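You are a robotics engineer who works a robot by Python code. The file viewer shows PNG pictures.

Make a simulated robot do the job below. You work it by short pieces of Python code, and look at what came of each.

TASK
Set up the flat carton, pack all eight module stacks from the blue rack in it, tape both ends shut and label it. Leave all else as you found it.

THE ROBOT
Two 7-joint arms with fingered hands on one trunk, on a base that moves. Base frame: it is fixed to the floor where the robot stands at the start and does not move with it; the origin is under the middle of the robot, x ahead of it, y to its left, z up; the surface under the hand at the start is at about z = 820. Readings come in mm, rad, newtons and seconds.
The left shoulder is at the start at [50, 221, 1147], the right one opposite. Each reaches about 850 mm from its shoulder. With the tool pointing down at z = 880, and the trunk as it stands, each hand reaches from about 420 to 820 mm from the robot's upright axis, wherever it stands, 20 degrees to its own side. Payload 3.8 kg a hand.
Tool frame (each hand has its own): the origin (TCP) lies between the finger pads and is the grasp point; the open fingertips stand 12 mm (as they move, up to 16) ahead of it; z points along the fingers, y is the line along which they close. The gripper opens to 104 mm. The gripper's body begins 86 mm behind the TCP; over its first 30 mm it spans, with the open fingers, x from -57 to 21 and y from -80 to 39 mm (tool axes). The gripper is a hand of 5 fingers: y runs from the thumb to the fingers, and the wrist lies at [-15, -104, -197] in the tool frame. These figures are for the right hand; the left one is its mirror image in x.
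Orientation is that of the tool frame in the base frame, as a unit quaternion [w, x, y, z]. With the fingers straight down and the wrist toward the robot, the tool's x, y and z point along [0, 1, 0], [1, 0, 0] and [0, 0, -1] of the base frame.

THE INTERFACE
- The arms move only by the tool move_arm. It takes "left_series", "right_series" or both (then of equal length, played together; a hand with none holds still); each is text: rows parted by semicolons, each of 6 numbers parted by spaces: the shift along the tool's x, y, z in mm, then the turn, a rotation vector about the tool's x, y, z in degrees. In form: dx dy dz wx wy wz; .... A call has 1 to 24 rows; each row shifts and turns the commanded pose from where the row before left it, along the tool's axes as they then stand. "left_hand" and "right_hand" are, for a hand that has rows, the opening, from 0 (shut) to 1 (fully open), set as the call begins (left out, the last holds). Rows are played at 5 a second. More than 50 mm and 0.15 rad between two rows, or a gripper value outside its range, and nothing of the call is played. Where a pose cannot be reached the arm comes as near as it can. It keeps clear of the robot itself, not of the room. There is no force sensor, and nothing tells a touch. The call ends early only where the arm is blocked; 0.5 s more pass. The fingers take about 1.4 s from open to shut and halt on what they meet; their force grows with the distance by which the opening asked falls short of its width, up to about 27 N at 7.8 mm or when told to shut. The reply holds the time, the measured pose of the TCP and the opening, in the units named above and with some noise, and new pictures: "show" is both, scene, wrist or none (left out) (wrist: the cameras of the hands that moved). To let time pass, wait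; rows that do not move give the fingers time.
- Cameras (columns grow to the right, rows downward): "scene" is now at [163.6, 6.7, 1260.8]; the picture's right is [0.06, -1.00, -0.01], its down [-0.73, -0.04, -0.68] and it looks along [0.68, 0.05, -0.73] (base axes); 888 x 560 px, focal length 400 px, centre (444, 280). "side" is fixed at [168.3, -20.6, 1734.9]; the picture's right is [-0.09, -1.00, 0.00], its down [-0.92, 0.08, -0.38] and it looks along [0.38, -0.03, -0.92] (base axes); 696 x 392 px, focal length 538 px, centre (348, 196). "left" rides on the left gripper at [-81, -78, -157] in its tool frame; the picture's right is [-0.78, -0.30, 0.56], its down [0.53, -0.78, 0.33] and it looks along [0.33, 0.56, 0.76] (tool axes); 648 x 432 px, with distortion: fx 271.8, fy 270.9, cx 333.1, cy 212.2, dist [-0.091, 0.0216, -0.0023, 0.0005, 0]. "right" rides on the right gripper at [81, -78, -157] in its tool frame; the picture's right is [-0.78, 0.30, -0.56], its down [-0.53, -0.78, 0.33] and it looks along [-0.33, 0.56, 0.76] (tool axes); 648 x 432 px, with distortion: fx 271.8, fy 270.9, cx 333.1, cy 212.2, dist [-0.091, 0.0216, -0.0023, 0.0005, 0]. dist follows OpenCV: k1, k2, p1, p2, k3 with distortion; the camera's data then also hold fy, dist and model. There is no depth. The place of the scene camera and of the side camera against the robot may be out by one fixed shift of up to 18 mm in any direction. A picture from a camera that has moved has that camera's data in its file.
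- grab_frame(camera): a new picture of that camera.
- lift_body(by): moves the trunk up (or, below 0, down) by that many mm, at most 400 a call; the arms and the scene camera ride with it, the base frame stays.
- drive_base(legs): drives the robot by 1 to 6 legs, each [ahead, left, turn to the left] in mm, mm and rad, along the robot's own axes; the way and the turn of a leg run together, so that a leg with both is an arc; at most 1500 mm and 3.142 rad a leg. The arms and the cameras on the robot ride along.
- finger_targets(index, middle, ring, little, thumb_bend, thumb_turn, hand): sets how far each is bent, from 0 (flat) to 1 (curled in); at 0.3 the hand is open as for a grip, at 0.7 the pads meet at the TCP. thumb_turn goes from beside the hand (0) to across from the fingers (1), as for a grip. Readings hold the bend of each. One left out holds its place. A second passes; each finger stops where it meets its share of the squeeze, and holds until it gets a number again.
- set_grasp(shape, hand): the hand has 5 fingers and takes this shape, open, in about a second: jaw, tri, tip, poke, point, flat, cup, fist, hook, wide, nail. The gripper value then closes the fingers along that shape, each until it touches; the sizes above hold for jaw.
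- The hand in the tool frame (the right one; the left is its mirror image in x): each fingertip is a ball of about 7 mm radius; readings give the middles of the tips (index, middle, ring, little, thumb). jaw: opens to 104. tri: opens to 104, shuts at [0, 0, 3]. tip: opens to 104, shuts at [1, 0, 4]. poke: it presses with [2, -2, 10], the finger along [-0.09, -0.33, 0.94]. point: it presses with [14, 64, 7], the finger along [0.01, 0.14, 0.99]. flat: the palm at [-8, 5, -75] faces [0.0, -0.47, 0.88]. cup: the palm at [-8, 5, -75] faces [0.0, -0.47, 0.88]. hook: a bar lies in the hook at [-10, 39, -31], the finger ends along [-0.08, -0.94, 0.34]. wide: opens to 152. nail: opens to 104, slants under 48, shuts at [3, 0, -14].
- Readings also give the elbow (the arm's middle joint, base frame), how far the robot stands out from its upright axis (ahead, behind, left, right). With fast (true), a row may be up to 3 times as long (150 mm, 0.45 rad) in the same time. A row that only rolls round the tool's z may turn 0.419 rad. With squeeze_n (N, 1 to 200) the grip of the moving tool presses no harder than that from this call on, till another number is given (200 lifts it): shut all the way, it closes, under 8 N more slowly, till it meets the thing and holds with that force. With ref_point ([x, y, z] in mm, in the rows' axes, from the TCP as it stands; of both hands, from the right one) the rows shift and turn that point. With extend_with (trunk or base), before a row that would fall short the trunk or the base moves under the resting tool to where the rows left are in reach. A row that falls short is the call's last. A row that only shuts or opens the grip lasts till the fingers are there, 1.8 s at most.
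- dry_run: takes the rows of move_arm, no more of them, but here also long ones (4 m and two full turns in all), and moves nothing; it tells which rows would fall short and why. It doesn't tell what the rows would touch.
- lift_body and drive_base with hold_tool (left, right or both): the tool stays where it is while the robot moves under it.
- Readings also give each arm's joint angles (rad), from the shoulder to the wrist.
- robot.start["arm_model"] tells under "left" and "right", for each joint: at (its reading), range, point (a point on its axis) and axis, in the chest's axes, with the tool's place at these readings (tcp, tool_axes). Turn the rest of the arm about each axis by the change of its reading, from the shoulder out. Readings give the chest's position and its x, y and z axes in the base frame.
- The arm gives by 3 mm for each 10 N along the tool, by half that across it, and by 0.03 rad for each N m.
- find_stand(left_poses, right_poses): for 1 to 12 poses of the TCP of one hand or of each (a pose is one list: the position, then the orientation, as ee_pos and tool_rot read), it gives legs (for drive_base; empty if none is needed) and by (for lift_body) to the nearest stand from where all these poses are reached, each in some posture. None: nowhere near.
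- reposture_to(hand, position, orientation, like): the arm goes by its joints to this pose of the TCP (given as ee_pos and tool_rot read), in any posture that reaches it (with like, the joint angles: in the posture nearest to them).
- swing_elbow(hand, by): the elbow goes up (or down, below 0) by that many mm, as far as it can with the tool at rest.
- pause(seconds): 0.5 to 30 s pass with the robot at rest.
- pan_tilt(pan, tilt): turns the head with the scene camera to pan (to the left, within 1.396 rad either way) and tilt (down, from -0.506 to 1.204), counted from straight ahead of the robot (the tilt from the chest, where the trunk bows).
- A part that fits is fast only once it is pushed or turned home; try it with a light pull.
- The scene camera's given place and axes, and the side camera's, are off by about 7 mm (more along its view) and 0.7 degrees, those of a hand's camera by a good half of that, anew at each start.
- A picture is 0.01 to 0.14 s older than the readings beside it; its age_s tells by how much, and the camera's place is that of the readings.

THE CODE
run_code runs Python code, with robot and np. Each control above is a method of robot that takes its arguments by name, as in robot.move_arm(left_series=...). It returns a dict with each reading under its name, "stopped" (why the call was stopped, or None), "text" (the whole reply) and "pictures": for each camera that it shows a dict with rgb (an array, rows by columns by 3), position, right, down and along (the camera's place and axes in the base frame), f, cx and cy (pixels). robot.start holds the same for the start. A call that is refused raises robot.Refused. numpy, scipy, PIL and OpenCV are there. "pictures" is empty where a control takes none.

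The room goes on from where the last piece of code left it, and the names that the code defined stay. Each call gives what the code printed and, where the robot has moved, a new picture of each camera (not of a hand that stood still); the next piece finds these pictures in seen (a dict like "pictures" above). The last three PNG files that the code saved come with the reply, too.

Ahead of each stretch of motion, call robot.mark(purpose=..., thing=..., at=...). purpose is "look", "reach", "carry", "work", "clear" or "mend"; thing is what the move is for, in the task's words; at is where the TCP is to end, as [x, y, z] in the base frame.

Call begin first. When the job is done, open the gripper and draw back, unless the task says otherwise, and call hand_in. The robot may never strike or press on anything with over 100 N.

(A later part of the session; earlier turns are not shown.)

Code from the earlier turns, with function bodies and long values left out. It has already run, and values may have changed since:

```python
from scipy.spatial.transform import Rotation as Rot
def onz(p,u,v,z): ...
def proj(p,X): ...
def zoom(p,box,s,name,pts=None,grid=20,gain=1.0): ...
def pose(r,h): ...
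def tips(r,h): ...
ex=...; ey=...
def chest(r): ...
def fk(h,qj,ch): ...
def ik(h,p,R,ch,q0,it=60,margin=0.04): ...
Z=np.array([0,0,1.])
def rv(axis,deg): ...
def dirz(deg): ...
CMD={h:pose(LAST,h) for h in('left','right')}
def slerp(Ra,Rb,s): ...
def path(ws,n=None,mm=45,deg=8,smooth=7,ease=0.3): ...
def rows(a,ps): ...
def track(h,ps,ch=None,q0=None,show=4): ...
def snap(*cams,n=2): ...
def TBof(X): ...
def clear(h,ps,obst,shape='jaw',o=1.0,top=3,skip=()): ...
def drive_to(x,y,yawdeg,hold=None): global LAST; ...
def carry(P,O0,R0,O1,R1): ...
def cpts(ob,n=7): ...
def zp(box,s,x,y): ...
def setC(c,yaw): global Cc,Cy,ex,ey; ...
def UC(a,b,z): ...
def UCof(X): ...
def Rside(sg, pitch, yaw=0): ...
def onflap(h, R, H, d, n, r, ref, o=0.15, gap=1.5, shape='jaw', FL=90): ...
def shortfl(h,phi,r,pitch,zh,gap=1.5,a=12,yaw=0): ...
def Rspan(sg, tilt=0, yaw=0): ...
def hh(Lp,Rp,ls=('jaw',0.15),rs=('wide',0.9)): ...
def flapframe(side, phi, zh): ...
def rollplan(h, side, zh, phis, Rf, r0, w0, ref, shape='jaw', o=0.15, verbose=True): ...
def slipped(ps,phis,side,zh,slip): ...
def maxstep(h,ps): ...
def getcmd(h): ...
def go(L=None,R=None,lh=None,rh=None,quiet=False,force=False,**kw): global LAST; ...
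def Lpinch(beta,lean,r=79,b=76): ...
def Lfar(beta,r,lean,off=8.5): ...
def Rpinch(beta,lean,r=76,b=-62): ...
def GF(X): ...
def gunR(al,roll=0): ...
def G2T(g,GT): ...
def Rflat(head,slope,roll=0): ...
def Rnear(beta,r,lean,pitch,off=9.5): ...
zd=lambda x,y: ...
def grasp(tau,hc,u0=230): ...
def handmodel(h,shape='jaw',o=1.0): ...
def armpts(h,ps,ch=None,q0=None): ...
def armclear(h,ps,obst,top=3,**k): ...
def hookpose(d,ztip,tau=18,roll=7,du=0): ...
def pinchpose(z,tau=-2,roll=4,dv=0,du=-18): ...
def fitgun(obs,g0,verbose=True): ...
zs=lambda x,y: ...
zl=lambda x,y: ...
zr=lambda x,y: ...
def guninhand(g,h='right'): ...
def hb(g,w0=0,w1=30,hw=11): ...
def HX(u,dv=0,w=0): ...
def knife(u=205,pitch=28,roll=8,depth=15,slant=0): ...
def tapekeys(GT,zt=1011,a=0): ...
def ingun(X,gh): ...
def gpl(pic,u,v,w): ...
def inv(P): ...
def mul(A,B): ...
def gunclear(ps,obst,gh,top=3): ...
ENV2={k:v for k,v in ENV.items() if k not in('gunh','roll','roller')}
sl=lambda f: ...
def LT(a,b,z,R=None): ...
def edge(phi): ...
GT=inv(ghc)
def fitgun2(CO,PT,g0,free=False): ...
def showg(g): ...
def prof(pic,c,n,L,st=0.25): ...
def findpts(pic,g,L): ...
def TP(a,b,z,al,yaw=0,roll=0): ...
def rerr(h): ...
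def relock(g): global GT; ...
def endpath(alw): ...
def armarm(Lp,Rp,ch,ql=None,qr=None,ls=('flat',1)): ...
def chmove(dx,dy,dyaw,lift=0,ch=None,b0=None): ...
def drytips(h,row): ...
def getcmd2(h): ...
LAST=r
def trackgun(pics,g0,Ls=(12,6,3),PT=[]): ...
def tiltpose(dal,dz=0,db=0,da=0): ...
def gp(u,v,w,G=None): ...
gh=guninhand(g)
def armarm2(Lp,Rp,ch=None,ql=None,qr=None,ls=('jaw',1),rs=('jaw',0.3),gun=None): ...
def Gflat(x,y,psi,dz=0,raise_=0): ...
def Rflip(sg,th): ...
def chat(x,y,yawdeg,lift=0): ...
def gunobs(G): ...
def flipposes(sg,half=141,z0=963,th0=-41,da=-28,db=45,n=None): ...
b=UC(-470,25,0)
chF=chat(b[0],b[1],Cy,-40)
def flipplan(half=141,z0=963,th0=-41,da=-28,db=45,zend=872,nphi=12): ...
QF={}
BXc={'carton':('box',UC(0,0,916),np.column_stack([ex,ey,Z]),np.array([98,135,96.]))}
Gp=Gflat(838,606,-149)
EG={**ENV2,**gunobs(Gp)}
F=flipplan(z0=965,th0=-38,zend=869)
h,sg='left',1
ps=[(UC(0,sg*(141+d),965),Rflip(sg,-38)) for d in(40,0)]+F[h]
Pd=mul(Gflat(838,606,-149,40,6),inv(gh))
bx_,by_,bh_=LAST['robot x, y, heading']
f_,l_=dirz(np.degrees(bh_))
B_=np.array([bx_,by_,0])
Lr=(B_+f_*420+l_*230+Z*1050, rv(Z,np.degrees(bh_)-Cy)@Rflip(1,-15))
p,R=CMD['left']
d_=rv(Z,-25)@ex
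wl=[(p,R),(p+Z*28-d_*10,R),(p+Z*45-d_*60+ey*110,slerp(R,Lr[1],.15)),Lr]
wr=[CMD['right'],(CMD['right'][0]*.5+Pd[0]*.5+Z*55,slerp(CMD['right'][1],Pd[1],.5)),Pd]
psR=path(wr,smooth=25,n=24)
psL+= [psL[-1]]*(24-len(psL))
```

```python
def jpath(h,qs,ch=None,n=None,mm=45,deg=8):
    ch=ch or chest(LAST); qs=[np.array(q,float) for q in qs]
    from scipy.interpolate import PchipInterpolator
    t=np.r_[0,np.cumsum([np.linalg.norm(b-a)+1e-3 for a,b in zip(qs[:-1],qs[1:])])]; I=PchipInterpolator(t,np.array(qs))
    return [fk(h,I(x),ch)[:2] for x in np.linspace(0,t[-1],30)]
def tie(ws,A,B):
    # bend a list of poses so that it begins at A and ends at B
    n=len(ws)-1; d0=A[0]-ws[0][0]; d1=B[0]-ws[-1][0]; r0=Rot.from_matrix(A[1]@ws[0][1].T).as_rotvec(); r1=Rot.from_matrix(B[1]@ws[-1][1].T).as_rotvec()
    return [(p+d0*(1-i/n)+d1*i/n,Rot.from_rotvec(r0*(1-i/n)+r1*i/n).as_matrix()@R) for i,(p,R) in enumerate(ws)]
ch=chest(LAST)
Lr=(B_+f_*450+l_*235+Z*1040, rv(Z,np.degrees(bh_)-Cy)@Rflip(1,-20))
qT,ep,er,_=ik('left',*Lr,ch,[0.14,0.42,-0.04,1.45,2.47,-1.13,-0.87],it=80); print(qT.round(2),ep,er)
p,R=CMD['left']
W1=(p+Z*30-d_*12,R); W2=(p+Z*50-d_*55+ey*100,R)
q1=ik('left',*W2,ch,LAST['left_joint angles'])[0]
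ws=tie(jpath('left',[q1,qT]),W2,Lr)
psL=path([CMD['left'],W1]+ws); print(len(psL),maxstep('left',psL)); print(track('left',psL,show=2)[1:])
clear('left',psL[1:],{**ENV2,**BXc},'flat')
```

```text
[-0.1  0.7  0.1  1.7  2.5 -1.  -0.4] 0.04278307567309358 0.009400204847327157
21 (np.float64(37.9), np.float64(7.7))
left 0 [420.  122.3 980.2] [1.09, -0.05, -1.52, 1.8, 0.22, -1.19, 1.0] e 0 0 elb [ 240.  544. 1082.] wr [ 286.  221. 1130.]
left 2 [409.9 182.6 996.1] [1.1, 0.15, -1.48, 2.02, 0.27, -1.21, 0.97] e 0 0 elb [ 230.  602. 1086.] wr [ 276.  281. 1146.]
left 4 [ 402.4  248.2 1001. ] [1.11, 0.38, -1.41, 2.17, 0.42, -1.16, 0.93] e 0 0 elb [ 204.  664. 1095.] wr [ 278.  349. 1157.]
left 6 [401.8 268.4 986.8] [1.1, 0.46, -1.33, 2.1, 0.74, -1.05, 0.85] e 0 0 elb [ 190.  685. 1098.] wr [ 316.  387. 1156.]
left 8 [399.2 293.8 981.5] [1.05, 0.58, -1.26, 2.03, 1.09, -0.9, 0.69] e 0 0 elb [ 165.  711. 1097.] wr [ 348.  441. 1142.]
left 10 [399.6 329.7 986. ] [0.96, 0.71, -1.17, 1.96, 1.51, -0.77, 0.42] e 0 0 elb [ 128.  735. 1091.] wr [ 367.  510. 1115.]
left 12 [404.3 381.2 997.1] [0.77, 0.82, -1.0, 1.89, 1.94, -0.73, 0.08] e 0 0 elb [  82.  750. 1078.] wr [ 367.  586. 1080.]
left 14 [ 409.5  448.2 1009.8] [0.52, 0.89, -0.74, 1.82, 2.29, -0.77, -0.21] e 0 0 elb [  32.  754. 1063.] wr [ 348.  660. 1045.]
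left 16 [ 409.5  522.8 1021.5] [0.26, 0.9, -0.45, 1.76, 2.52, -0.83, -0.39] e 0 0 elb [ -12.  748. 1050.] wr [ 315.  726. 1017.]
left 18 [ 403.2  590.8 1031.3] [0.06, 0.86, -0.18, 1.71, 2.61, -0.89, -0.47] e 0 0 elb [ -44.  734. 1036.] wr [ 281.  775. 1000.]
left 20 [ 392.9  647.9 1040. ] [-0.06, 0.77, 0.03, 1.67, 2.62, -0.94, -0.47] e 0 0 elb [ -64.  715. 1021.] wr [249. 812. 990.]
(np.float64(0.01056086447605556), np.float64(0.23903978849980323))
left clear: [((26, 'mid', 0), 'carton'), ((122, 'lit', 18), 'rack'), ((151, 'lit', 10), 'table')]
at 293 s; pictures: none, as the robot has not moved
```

```python
psL2=psL+[psL[-1]]*3
armarm2(psL2,psR,ls=('flat',1),gun=gh)
robot.mark(purpose='carry',thing='tape dispenser to the table, left hand off the carton',at=[float(x) for x in psR[-1][0]])
go(L=psL2,R=psR,quiet=True)
print(LAST['left_joint angles'],LAST['right_joint angles'],LAST['right_elbow'])
ps_,pr_,pd_=snap('scene','right','side',n=2)
g=trackgun([pr_,pd_,ps_],mul(pose(LAST,'right'),gh)); print(g[0],g[1].round(3))
```

```text
arm-arm (35, 'lit', 'gun', 5)
[-0.049, 0.668, 0.105, 1.672, 2.473, -0.984, -0.384] [1.094, 0.14, -1.236, 1.136, 0.291, -1.199, 2.299] [363.0, 151.9, 1091.0]
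rms 1.32 []
rms 1.58 []
rms 0.78 []
[('core', 30), ('roller', 3), ('core', 21), ('roller', 4)]
roller [157.  643.8 892.1] u,v,w in carton axes [[-0.746, -0.654, 0.128], [0.666, -0.74, 0.099], [0.03, 0.159, 0.987]] alpha 168.9
[823.6 607.4 892.1] [[-0.9  0.5  0.1]
 [-0.5 -0.8  0.2]
 [ 0.1  0.1  1. ]]
at 300 s; pictures: scene, right, left, side
```

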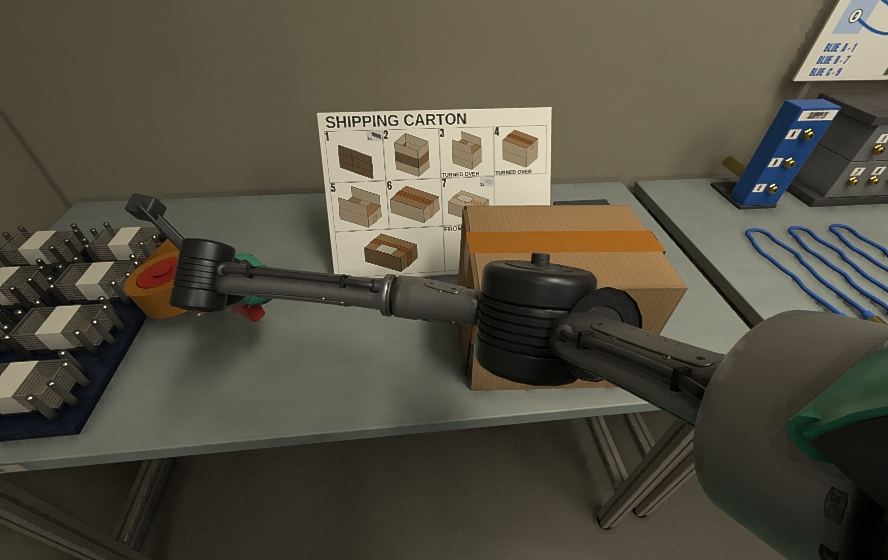

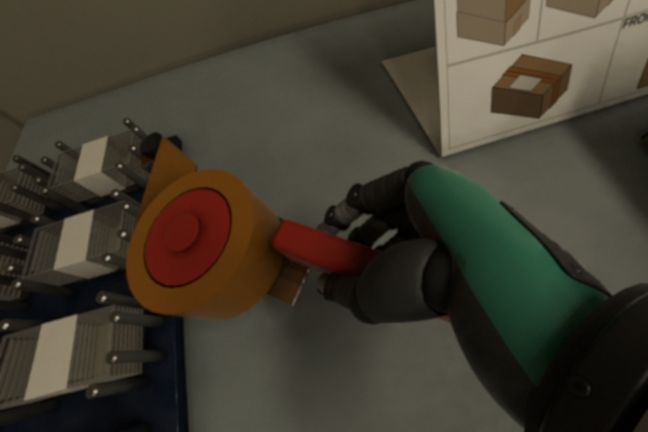

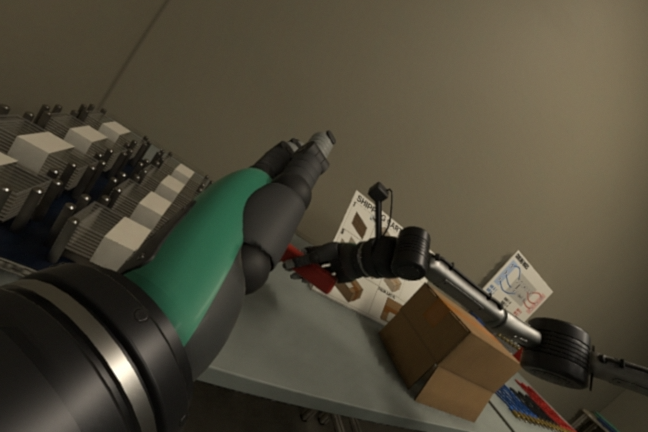

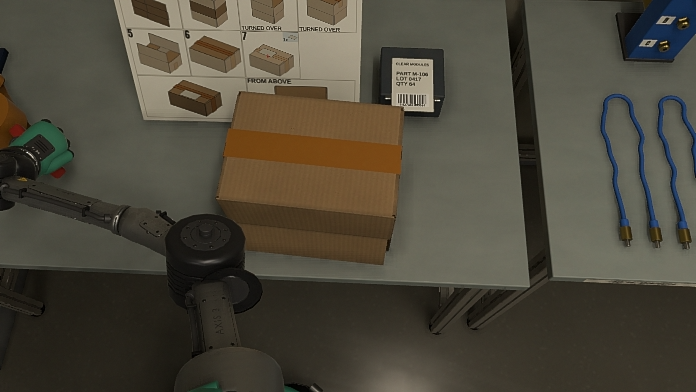

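```python
ps_,pr_,pl_=snap('scene','right','left',n=4)
g=trackgun([pr_],mul(pose(LAST,'right'),gh)); print(g[0],g[1].round(3).tolist())
g2=trackgun([pr_,ps_],g,Ls=(4,3)); print(g2[0],g2[1].round(3).tolist())
def gpts(G): return [G[0]+G[1]@np.array(x,float) for x in [(0,0,25),(110.7,-44,30),(291,8,15),(168,-8,15)]+[(110.7+54*np.cos(t),-44+54*np.sin(t),25) for t in np.arange(0,6.28,.5)]]
zoom(pr_,(60,90,420,420),3,'a.png',pts=proj(pr_,gpts(g)),gain=1.8); zoom(ps_,(60,180,320,400),4,'b.png',pts=proj(ps_,gpts(g)),gain=1.6)
for u,v in((188,420),(185,330),(181,138)): print(onz(pr_,u,v,831))
```

```text
rms 0.48 []
rms 0.27 []
rms 0.36 []
[('core', 30), ('roller', 10)]
roller [155.6 653.5 890.3] u,v,w in carton axes [[-0.7, -0.706, 0.113], [0.714, -0.695, 0.086], [0.018, 0.141, 0.99]] alpha 170.9
[824.1 617.3 890.3] [[-0.817, 0.576, 0.043], [-0.566, -0.813, 0.135], [0.113, 0.086, 0.99]]
rms 0.94 []
rms 0.85 []
[('core', 30), ('roller', 10), ('core', 20), ('roller', 6)]
roller [153.3 653.3 891.5] u,v,w in carton axes [[-0.686, -0.716, 0.129], [0.727, -0.681, 0.091], [0.023, 0.156, 0.987]] alpha 169.8
[821.8 617.5 891.5] [[-0.805, 0.591, 0.051], [-0.579, -0.802, 0.149], [0.129, 0.091, 0.987]]
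[597.1 671.6 831. ]
[671.1 660.7 831. ]
[922.2 632.2 831. ]
at 300 s; pictures: a.png, b.png
```

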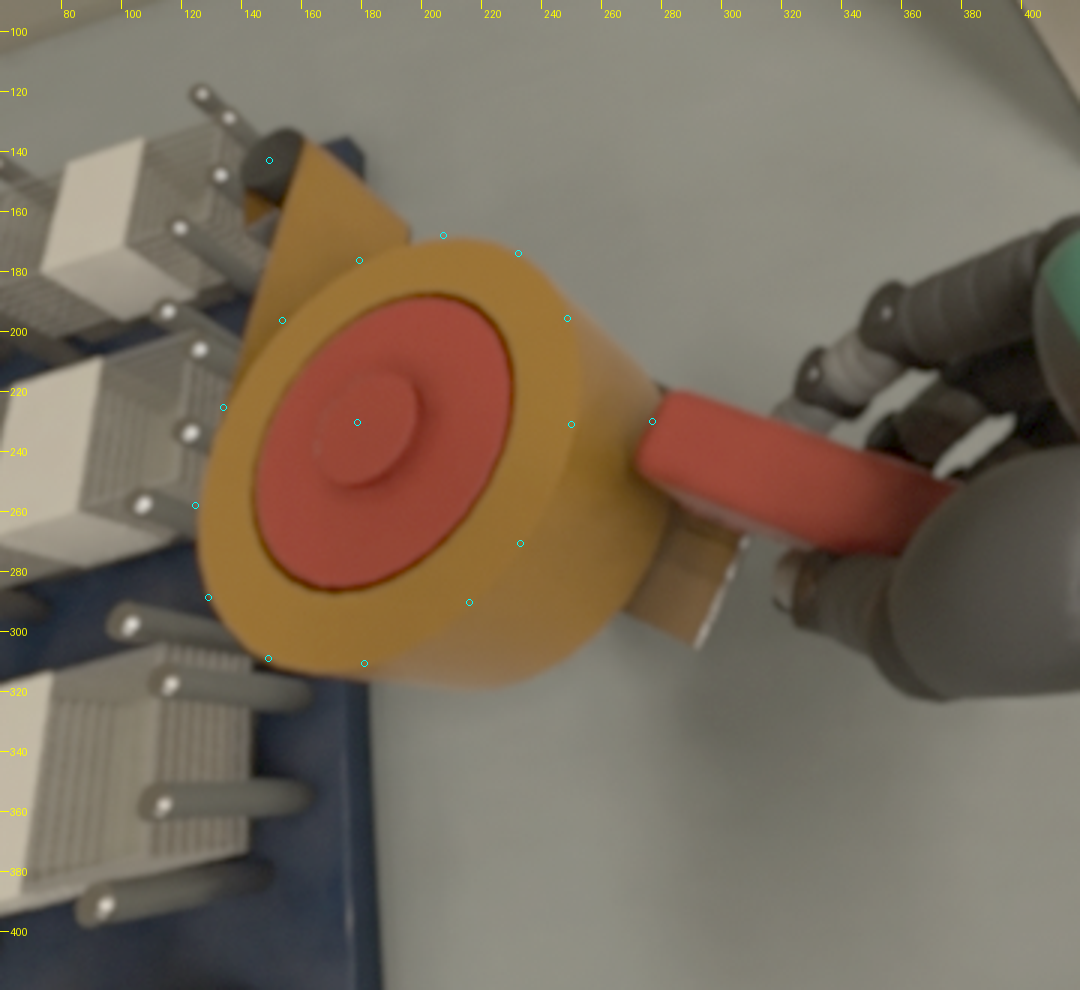

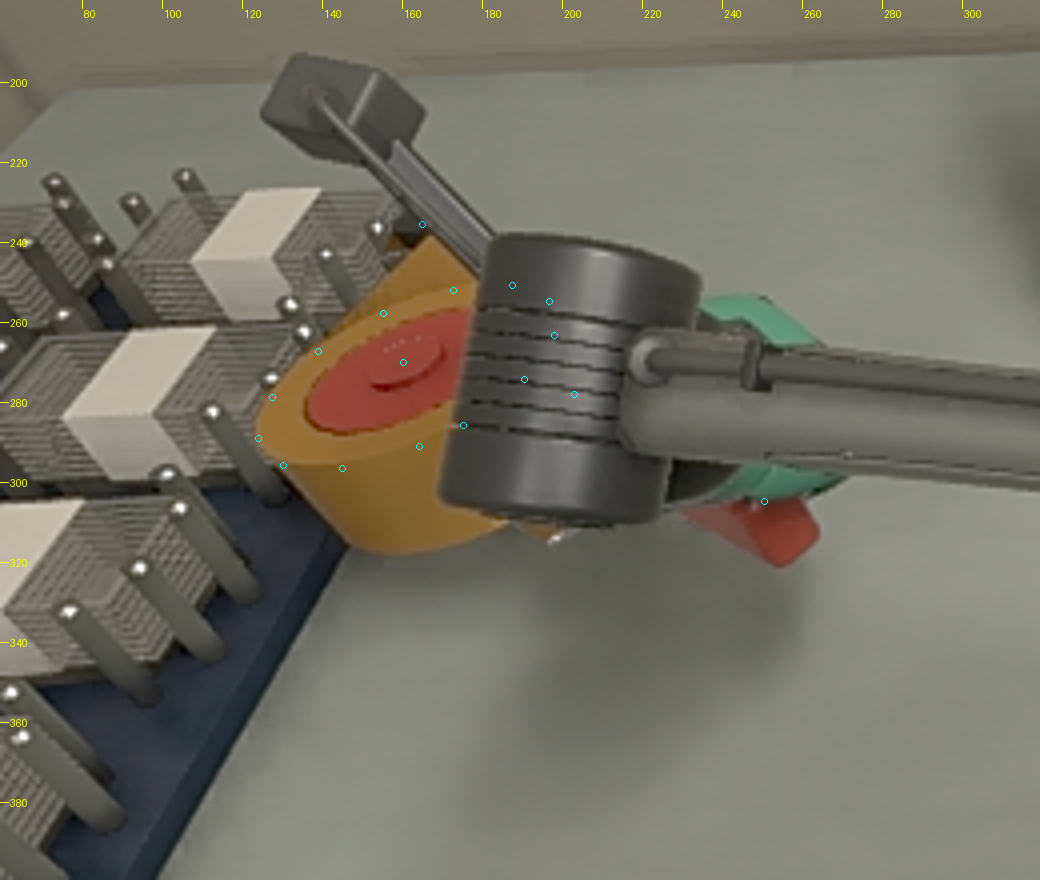

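```python
gh=guninhand(g); relock(g)
Gl=Gflat(834,595,-147,-0.5,8)
P1=mul(Gflat(833,598,-147,14,8),GT); P2=mul(Gl,GT)
ps=path([CMD['right'],P1],n=2)+[(P2[0]+Z*5,P2[1]),P2]
print(P2[0],[ (P2[0]+P2[1]@np.array(t)).round() for t in [(-11,59,4),(-28,60,0),(-43,57,-19),(-27,38,0),(-43,41,-13),(-27,6,-3)]])
gunclear(ps,ENV2,gh)
robot.mark(purpose='carry',thing='tape dispenser down on the table',at=[float(x) for x in P2[0]])
go(R=ps,quiet=True)
r=robot.finger_targets(hand='right',middle=0.05,ring=0.05,little=0.05); LAST=r
print(r['right_bend'])
r=robot.pause(seconds=0.8); LAST=r; print(r['right_bend'],r['right_ee_pos'])
pr_,ps_=snap('right','scene',n=2)
g=trackgun([pr_],mul(pose(LAST,'right'),gh)); print(g[0],g[1].round(3).tolist())
zoom(pr_,(60,90,420,420),3,'a.png',pts=proj(pr_,gpts(g)),gain=1.8)
```

```text
[658.7 490.9 871.3] [array([696., 451., 845.]), array([685., 440., 838.]), array([668., 423., 844.]), array([669., 454., 844.]), array([658., 437., 843.]), array([645., 473., 855.])]
gun clear: [((-1, 62, 3), 'table'), ((30, 42, 0), 'rack'), ((149, 87, 3), 'sign')]
[0.55, 0.25, 0.32, 0.46, 0.74, 1.0]
[0.55, 0.17, 0.23, 0.37, 0.75, 1.0] [660.5, 490.1, 871.6]
rms 0.21 []
rms 0.23 []
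rms 0.23 []
[('core', 30), ('roller', 6)]
roller [173.4 630.7 850.3] u,v,w in carton axes [[-0.729, -0.67, 0.144], [0.677, -0.736, 0.007], [0.101, 0.103, 0.99]] alpha 167.9
[837.5 591.5 850.3] [[-0.838, 0.532, 0.118], [-0.526, -0.847, 0.083], [0.144, 0.007, 0.99]]
at 303 s; pictures: scene, right, side, a.png
```

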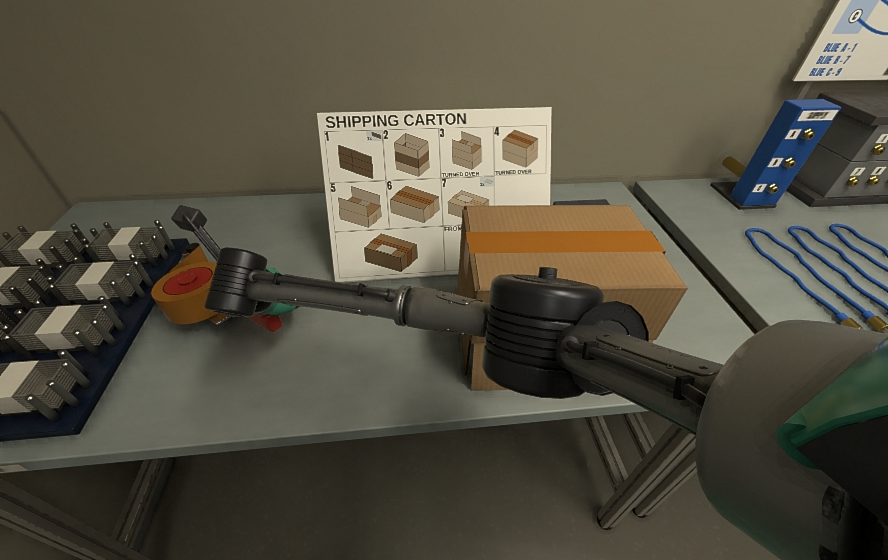

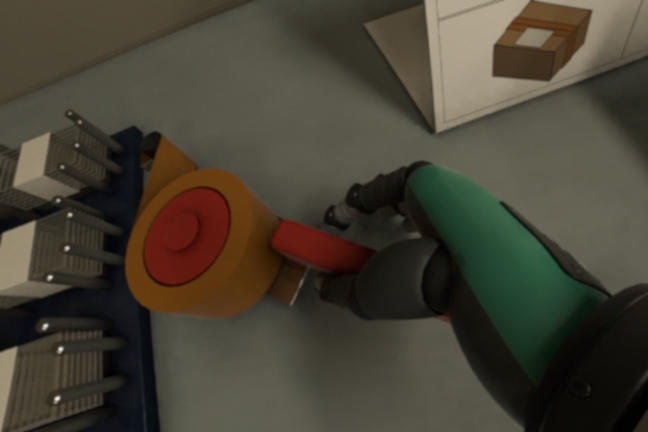

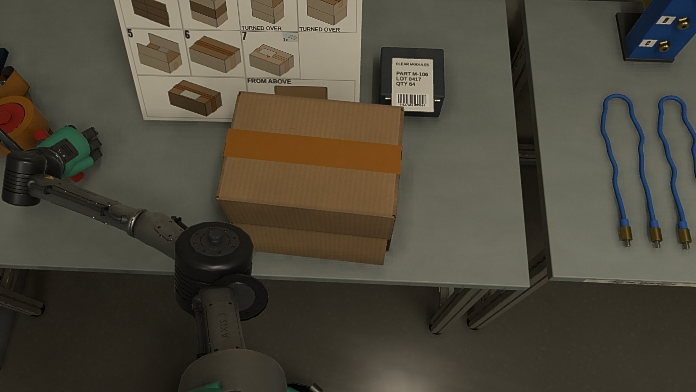

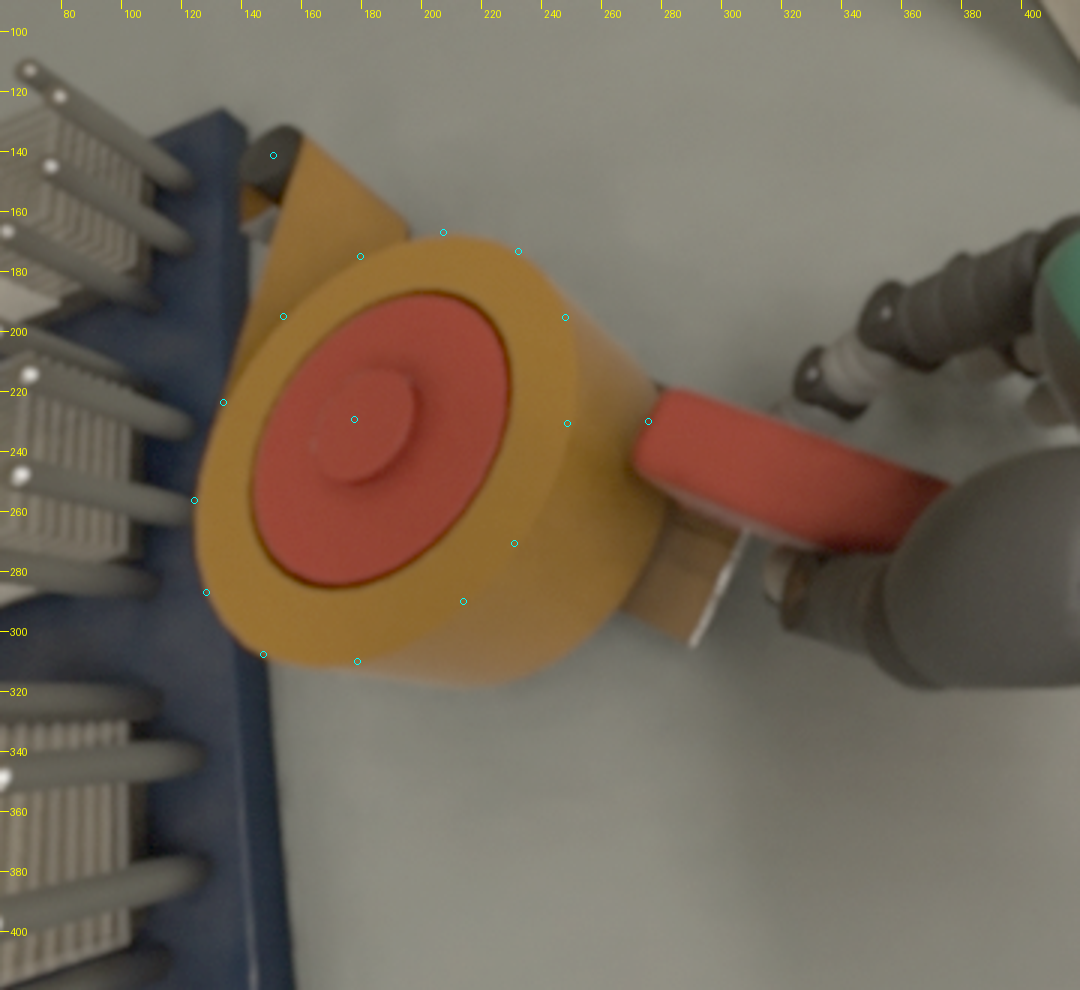

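```python
r=robot.finger_targets(hand='right',middle=0.05,ring=0.05,little=0.05); LAST=r
print(r['right_bend'],r['right_fingertips'])
gh=guninhand(g); relock(g)
Gf=Gflat(837.5,591.5,-147.9,0,0.3); P3=mul(Gf,GT)
T=np.array([P3[0]+P3[1]@np.array(t) for t in r['right_fingertips']]); print(P3[0],T.round().tolist())
if T[:,2].min()>829:
    go(R=path([CMD['right'],P3],n=3),quiet=True)
    robot.mark(purpose='clear',thing='tape dispenser',at=[float(x) for x in P3[0]+Z*120])
    r=robot.finger_targets(hand='right',index=0.3,thumb_bend=0.3); LAST=r
    print(r['right_bend'],r['right_ee_pos'],tips(LAST,'right'))
```

```text
[0.55, 0.05, 0.05, 0.04, 0.73, 1.0] [[12.0, 24.2, 6.3], [-11.5, 99.0, -13.1], [-30.7, 92.8, -17.2], [-51.8, 74.3, -33.8], [-0.7, -8.8, 2.7]]
[658.  490.3 842.4] [[685.0, 485.0, 841.0], [722.0, 417.0, 819.0], [705.0, 410.0, 809.0], [674.0, 401.0, 810.0], [652.0, 497.0, 842.0]]
at 304 s; pictures: scene, side
```

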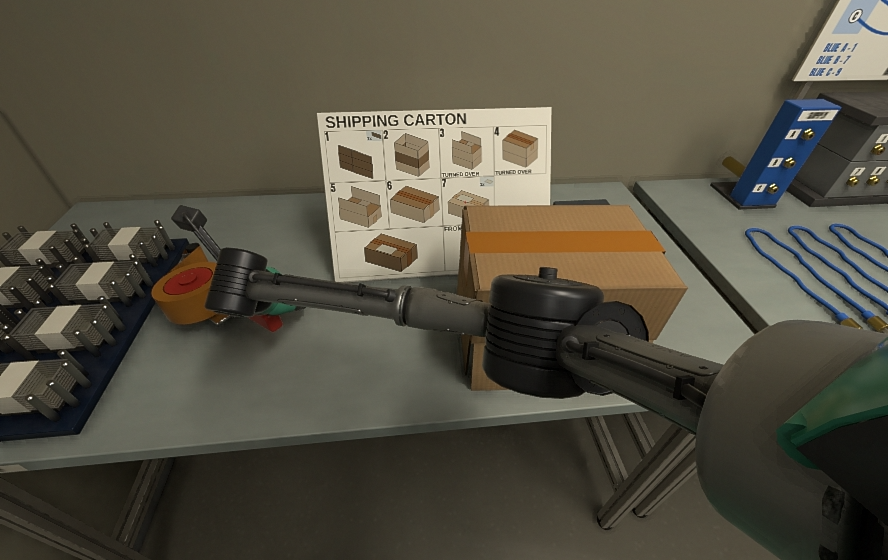

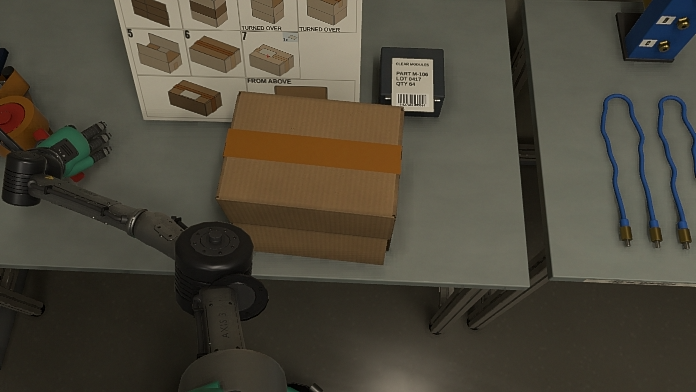

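```python
hu=Gf[1]@np.array([np.cos(np.radians(7.5)),np.sin(np.radians(7.5)),0])
P4=(P3[0]+Z*1.5,rv(hu,13)@P3[1])
T=np.array([P4[0]+P4[1]@np.array(t) for t in LAST['right_fingertips']]); print(P4[0],T.round().tolist())
assert T[:,2].min()>828
go(R=path([CMD['right'],P4],n=4),quiet=True)
pr_=snap('right',n=2)
g=trackgun([pr_],Gf); print(g[0],g[1].round(3).tolist())
zoom(pr_,(60,90,420,420),3,'a.png',pts=proj(pr_,gpts(g)),gain=1.8)
```

```text
[658.  490.3 843.9] [[685.0, 485.0, 847.0], [724.0, 415.0, 843.0], [709.0, 406.0, 833.0], [677.0, 397.0, 830.0], [652.0, 497.0, 842.0]]
rms 0.26 []
rms 0.2 []
rms 0.24 []
[('core', 30), ('roller', 10)]
roller [166.4 638.3 863.4] u,v,w in carton axes [[-0.712, -0.701, -0.047], [0.686, -0.708, 0.168], [-0.151, 0.087, 0.985]] alpha -176.2
[831.9 600.4 863.4] [[-0.828, 0.545, -0.133], [-0.559, -0.821, 0.114], [-0.047, 0.168, 0.985]]
at 305 s; pictures: scene, right, side, a.png
```

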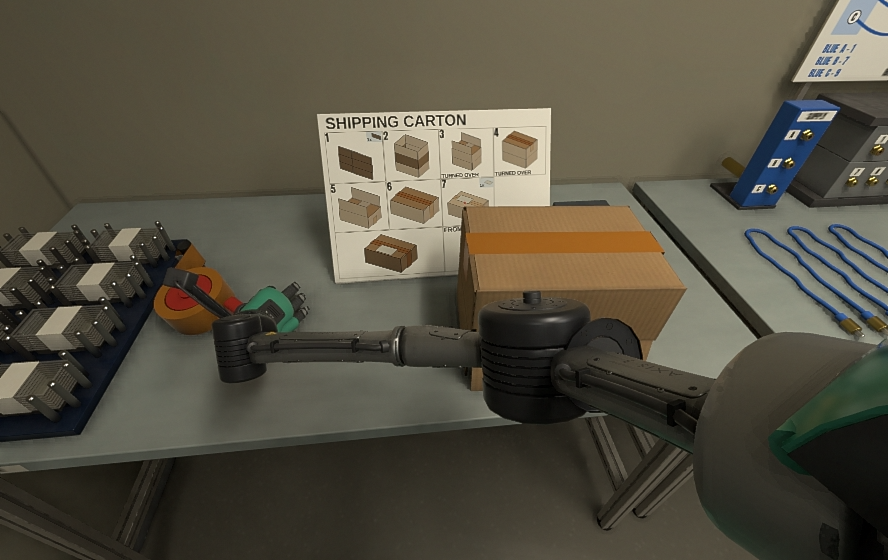

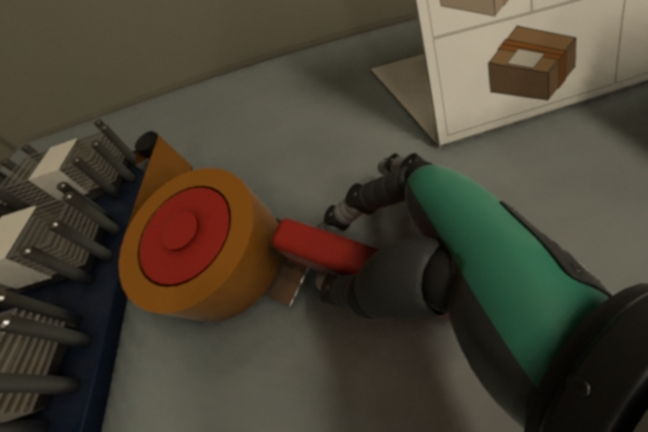

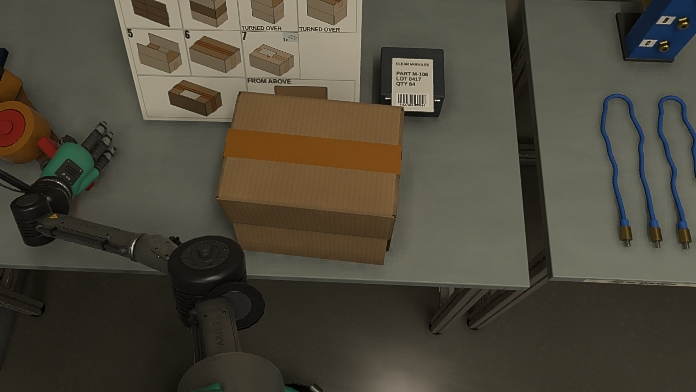

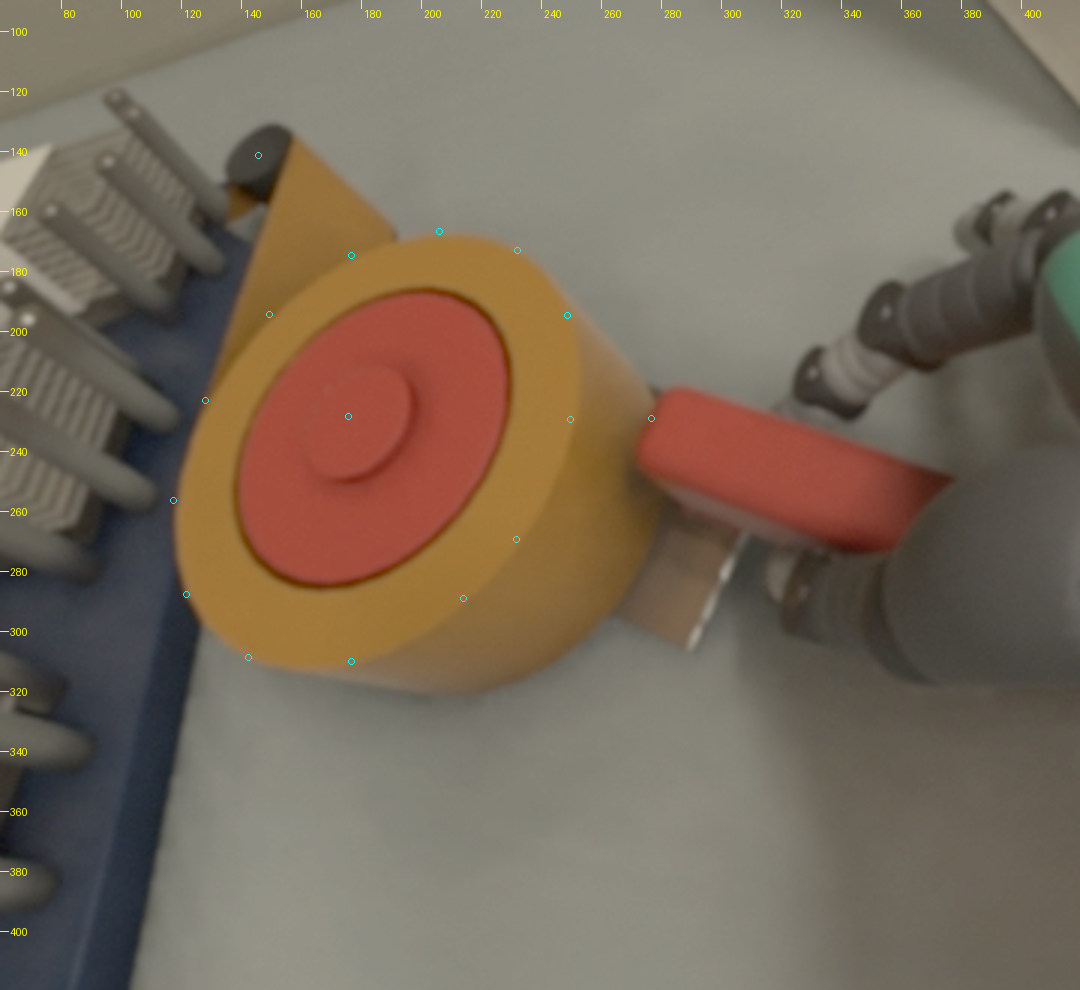

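```python
robot.mark(purpose='clear',thing='tape dispenser',at=[float(x) for x in P4[0]+Z*150])
r=robot.finger_targets(hand='right',index=0.3,thumb_bend=0.35); LAST=r
print(r['right_bend'],r['right_ee_pos'],tips(LAST,'right'))
pr_,ps_,pd_=snap('right','scene','side',n=3)
g=trackgun([pr_],Gflat(832,600,-146)); print(g[0],g[1].round(3).tolist())
zoom(pr_,(60,90,460,420),3,'a.png',pts=proj(pr_,gpts(g)),gain=1.8)
zoom(pd_,(190,70,430,280),5,'b.png',gain=1.4)
```

```text
[0.35, 0.05, 0.05, 0.03, 0.33, 1.0] [658.6, 491.3, 843.8] [[704.  465.2 843.1]
 [724.9 415.7 842.9]
 [709.5 406.8 832.5]
 [678.2 397.7 830.4]
 [618.2 527.4 841.7]]
rms 1.39 []
rms 0.78 []
rms 0.53 []
[('core', 30), ('roller', 10)]
roller [166.6 651.1 852.1] u,v,w in carton axes [[-0.604, -0.797, -0.026], [0.797, -0.604, 0.001], [-0.017, -0.02, 1.0]] alpha -178.1
[834.4 612.9 852.1] [[-0.739, 0.673, -0.02], [-0.673, -0.739, -0.017], [-0.026, 0.001, 1.0]]
at 306 s; pictures: scene, right, side, a.png, b.png
```

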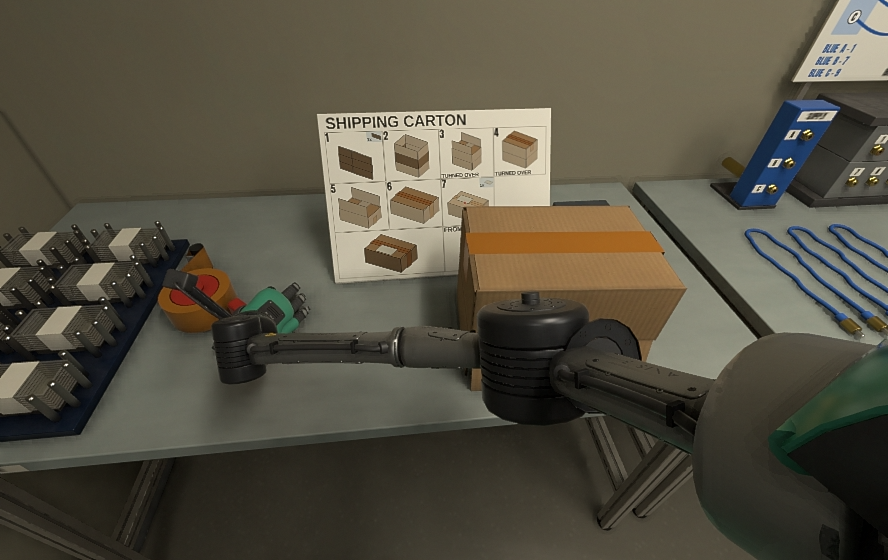

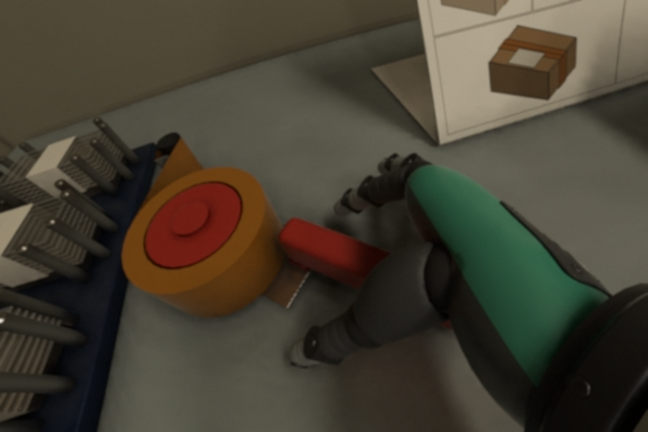

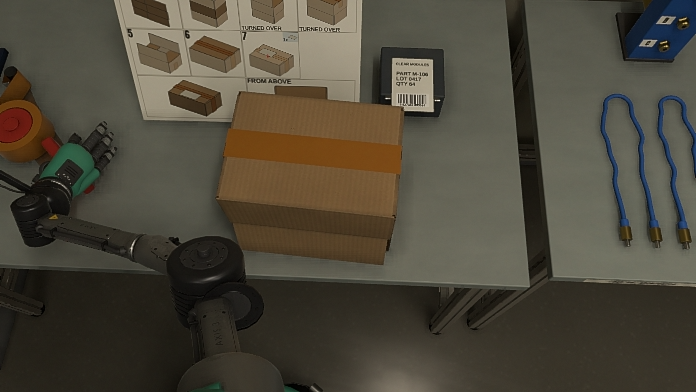

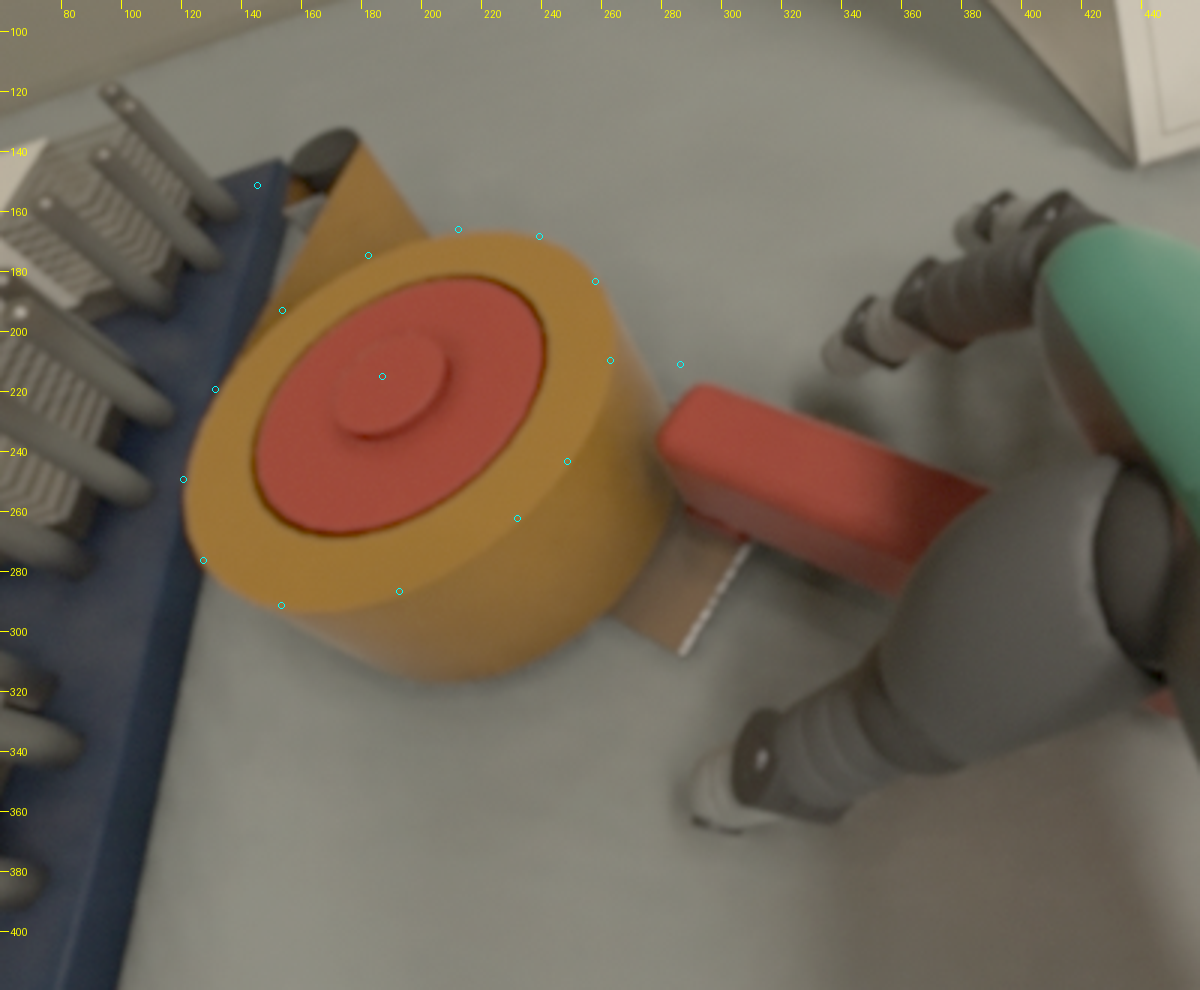

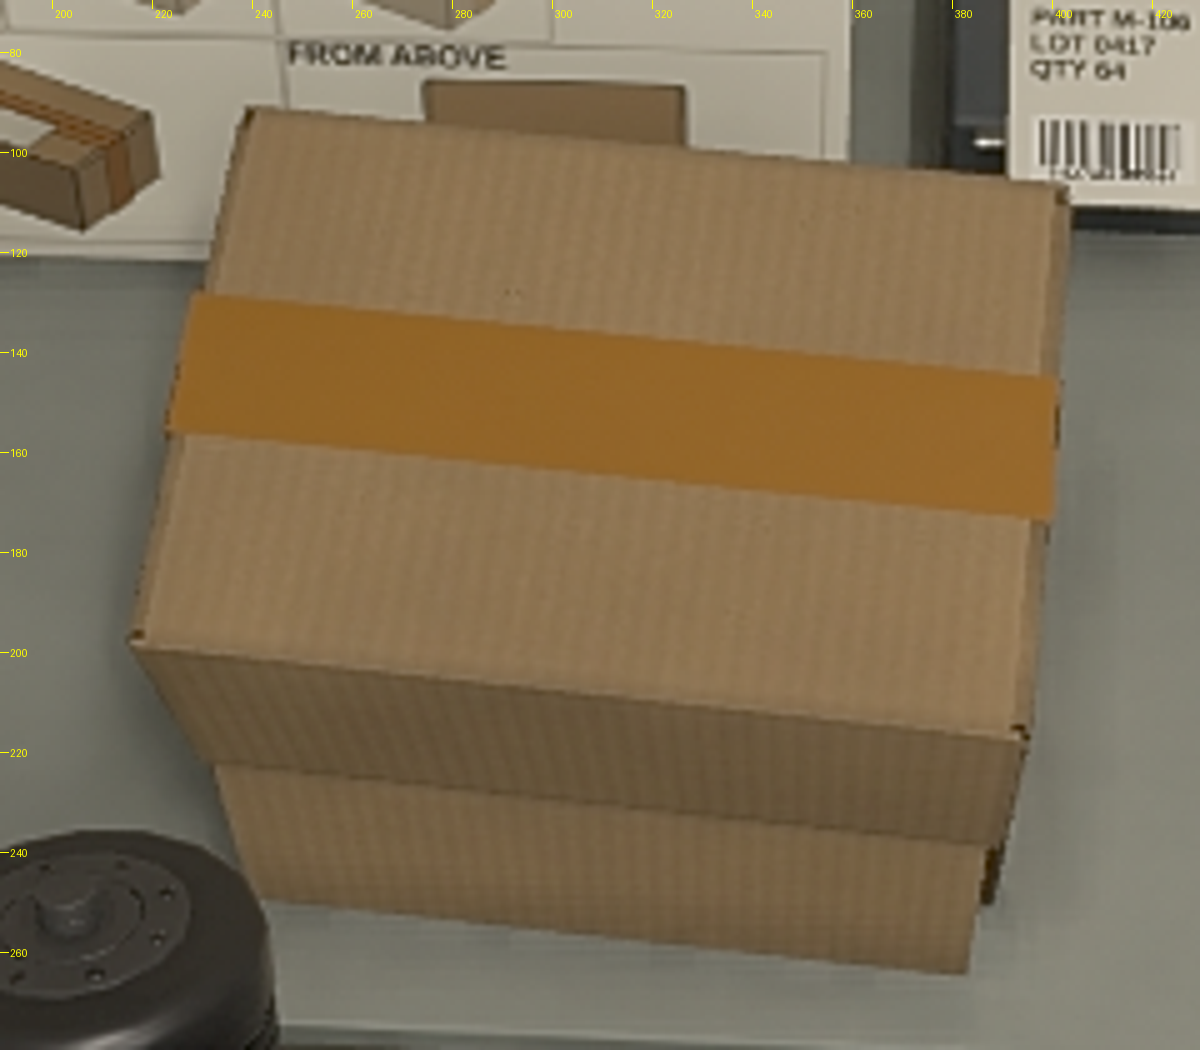

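```python
bx=(190,70,430,280)
P=np.array([onz(pd_,*zp(bx,5,x,y),1010) for x,y in((241,106),(1074,186),(1030,738),(128,640))]); print([UCof(p) for p in P])
def rectfit(P):
    c=P.mean(0); e=(P[0]-P[1])+(P[3]-P[2]); f=(P[0]-P[3])+(P[1]-P[2])
    y1=np.degrees(np.arctan2(e[1],e[0]))-90; y2=np.degrees(np.arctan2(f[1],f[0])); print('centre',c,'yaw',y1,y2,'size',np.linalg.norm(e)/2,np.linalg.norm(f)/2); return c,y1
c,y1=rectfit(P); setC(c[:2],y1)
bx=(60,90,460,420)
ro=onz(pr_,*zp(bx,3,322,158),875); hb=onz(pr_,*zp(bx,3,390,380),884); d=hb-ro; psi=np.degrees(np.arctan2(d[1],d[0]))+21.7; print(ro,hb,np.linalg.norm(d[:2]),psi)
g=trackgun([pr_],Gflat(ro[0],ro[1],psi),Ls=(4,3)); print(g[0],g[1].round(3).tolist())
BXc={'carton':('box',UC(0,0,916),np.column_stack([ex,ey,Z]),np.array([98,135,96.]))}
b=UC(-470,25,0); chF=chat(b[0],b[1],Cy,0); print(b,Cy)
```

```text
[array([  88.4,  142.2, 1010. ]), array([  85.4, -123. , 1010. ]), array([-100. , -121.8, 1010. ]), array([ -96.,  142., 1010.])]
centre [ 548.3   13.8 1010. ] yaw -11.253960637468197 -10.670282850183161 size 264.508972706162 184.88780151072697
[838.8 591.7 875. ] [714.9 565.9 884. ] 126.53355869204034 -146.54547905529455
rms 0.54 []
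rms 0.19 []
[('core', 30), ('roller', 10)]
roller [172.7 621.9 851. ] u,v,w in carton axes [[-0.736, -0.677, -0.007], [0.677, -0.736, 0.003], [-0.007, -0.002, 1.0]] alpha -179.4
[839. 590. 851.] [[-0.854, 0.52, -0.007], [-0.52, -0.854, -0.001], [-0.007, 0.003, 1.0]]
[ 92.2 130.    0. ] -11.253960637468197
at 306 s; pictures: none, as the robot has not moved
```

```python
Gpark=Gflat(839,590,-148.6); EG={**ENV2,**gunobs(Gpark)}
ch=chest(LAST)
def tostand(P,chA,chB):  # the pose that a hand at P (chest chA) has after the chest went to chB
    return carry(P,chA[0],chA[1],chB[0],chB[1])
PreR=(UC(0,-185,975),Rflip(-1,-30)); PreL=(UC(0,185,975),Rflip(1,-30))
qE=ik('right',*PreR,chF,QF['right'],it=80)[0]
p,R=CMD['right']; W1=(p+Z*45,R); W2=(p+Z*150-f_*30,R)
q2=ik('right',*W2,ch,LAST['right_joint angles'])[0]
# a pose half-way, high over the carton
Mid=(B_+f_*500-l_*110+Z*1130, rv(Z,np.degrees(bh_)-Cy)@rv(ex,-35)@Rflip(-1,55))
qM,ep,er,pts=ik('right',*Mid,ch,(q2+qE)/2,it=80); print(q2.round(2),qM.round(2),qE.round(2),ep,er)
ws=tie(jpath('right',[q2,qM]),W2,Mid)
psR=path([CMD['right'],W1]+ws,smooth=10); print(len(psR)); print(track('right',psR,show=3)[1:])
clear('right',psR[1:],{**EG,**BXc},'flat'); armclear('right',psR,{**EG,**BXc}); armarm2([CMD['left']],psR,ls=('flat',1),rs=('flat',1))
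for f in(0,.25,.5,.75,1):
    c_=chat(bx_+(b[0]-bx_)*f,by_+(b[1]-by_)*f,np.degrees(bh_)+(Cy-np.degrees(bh_))*f)
    for h,P_,q in(('left',CMD['left'],LAST['left_joint angles']),('right',Mid,qM)):
        Pq=tostand(P_,ch,c_); clear(h,[Pq],{**EG,**BXc},'flat',top=1); armclear(h,[Pq],{**EG,**BXc},top=1,ch=c_,q0=q)
```

```text
[ 1.1  0.3 -1.2  1.5  0.1 -1.4  2.4] [ 0.9  0.7 -0.5  1.9  1.2 -1.8  1.9] [ 0.1  0.5 -0.   1.4  2.5 -1.1 -0.7] 0.07013891283447245 0.017362417284708814
12
right 0 [657.6 490.2 871.8] [1.01, 0.15, -1.31, 1.11, -0.0, -1.13, 2.47] e 0 0 elb [ 349.  145. 1069.] wr [ 485.  438. 1004.]
right 3 [634.1 482.8 975.7] [1.05, 0.25, -1.19, 1.46, 0.08, -1.4, 2.33] e 0 0 elb [ 364.  117. 1085.] wr [ 462.  431. 1108.]
right 6 [ 611.7  425.3 1019.2] [1.02, 0.41, -0.92, 1.66, 0.5, -1.56, 2.18] e 0 0 elb [ 367.   68. 1090.] wr [ 492.  355. 1195.]
right 9 [ 566.3  362.1 1089.4] [0.99, 0.61, -0.64, 1.83, 0.99, -1.67, 2.03] e 0 0 elb [ 360.    6. 1103.] wr [ 506.  248. 1272.]
right 11 [ 535.7  329.8 1130. ] [0.97, 0.72, -0.52, 1.91, 1.22, -1.7, 1.95] e 0 0 elb [ 352.  -27. 1114.] wr [ 498.  197. 1306.]
(np.float64(0.003995711728971833), np.float64(0.31206540720796627))
right clear: [((51, 'palm', 0), 'gunH'), ((61, 'lit', 0), 'table'), ((77, 'idx', 0), 'gunN')]
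right arm clear: [((45, 3, 7), 'carton'), ((118, 9, 0), 'gunH'), ((134, 9, 0), 'table')]
arm-arm (179, 'mid', 'cam', 1)
left clear: [((128, 'lit', 0), 'rack')]
left arm clear: [((251, 9, 0), 'rack')]
right clear: [((109, 'lit', 0), 'carton')]
right arm clear: [((53, 3, 0), 'carton')]
left clear: [((123, 'lit', 0), 'rack')]
left arm clear: [((173, 9, 0), 'rack')]
right clear: [((46, 'ring', 0), 'carton')]
right arm clear: [((59, 3, 0), 'carton')]
left clear: [((104, 'wrist', 0), 'rack')]
left arm clear: [((112, 9, 0), 'rack')]
right clear: [((44, 'ring', 0), 'carton')]
right arm clear: [((95, 3, 0), 'carton')]
left clear: [((108, 'wrist', 0), 'rack')]
left arm clear: [((116, 9, 0), 'rack')]
right clear: [((44, 'ring', 0), 'carton')]
right arm clear: [((147, 4, 0), 'carton')]
left clear: [((80, 'wrist', 0), 'gunH')]
left arm clear: [((88, 9, 0), 'gunH')]
right clear: [((49, 'mid', 0), 'carton')]
right arm clear: [((204, 4, 0), 'carton')]
at 306 s; pictures: none, as the robot has not moved
```

```python
robot.mark(purpose='clear',thing='tape dispenser',at=[float(x) for x in Mid[0]])
go(R=psR[:2],quiet=True); go(R=psR[2:],rh=0.45,quiet=True)
robot.mark(purpose='reach',thing='carton, to turn it over',at=[float(x) for x in PreL[0]])
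r=robot.set_grasp(shape='jaw',hand='left'); LAST=r
r=drive_to(b[0],b[1],Cy)
print(LAST['right_shape'],LAST['right_fingertips'],LAST['left_joint angles'],LAST['right_joint angles'])
```

```text
left [ 580.4  274.3 1040.2] err [0. 0. 0.] 0.0deg w 100.7 q [-0.05, 0.67, 0.11, 1.68, 2.47, -0.98, -0.38] elb [199.0, 522.0, 1001.0]
right [ 563.2  -70.7 1130.9] err [0. 0. 0.] 0.0deg w 46.2 q [1.03, 0.77, -0.59, 1.91, 1.28, -1.65, 1.97] elb [234.0, -318.0, 1125.0]
t 312.6 stopped None chest [81.8, 133.6, 1233.1] base [92.9, 127.8, -0.187]
jaw [[5.5, 29.5, 4.2], [-10.6, 29.9, 4.3], [-28.3, 30.9, 0.6], [-42.5, 33.2, -11.9], [0.3, -31.4, 3.6]] [-0.052, 0.668, 0.108, 1.677, 2.473, -0.984, -0.382] [1.026, 0.768, -0.588, 1.909, 1.281, -1.653, 1.969]
at 313 s; pictures: scene, right, left, side
```

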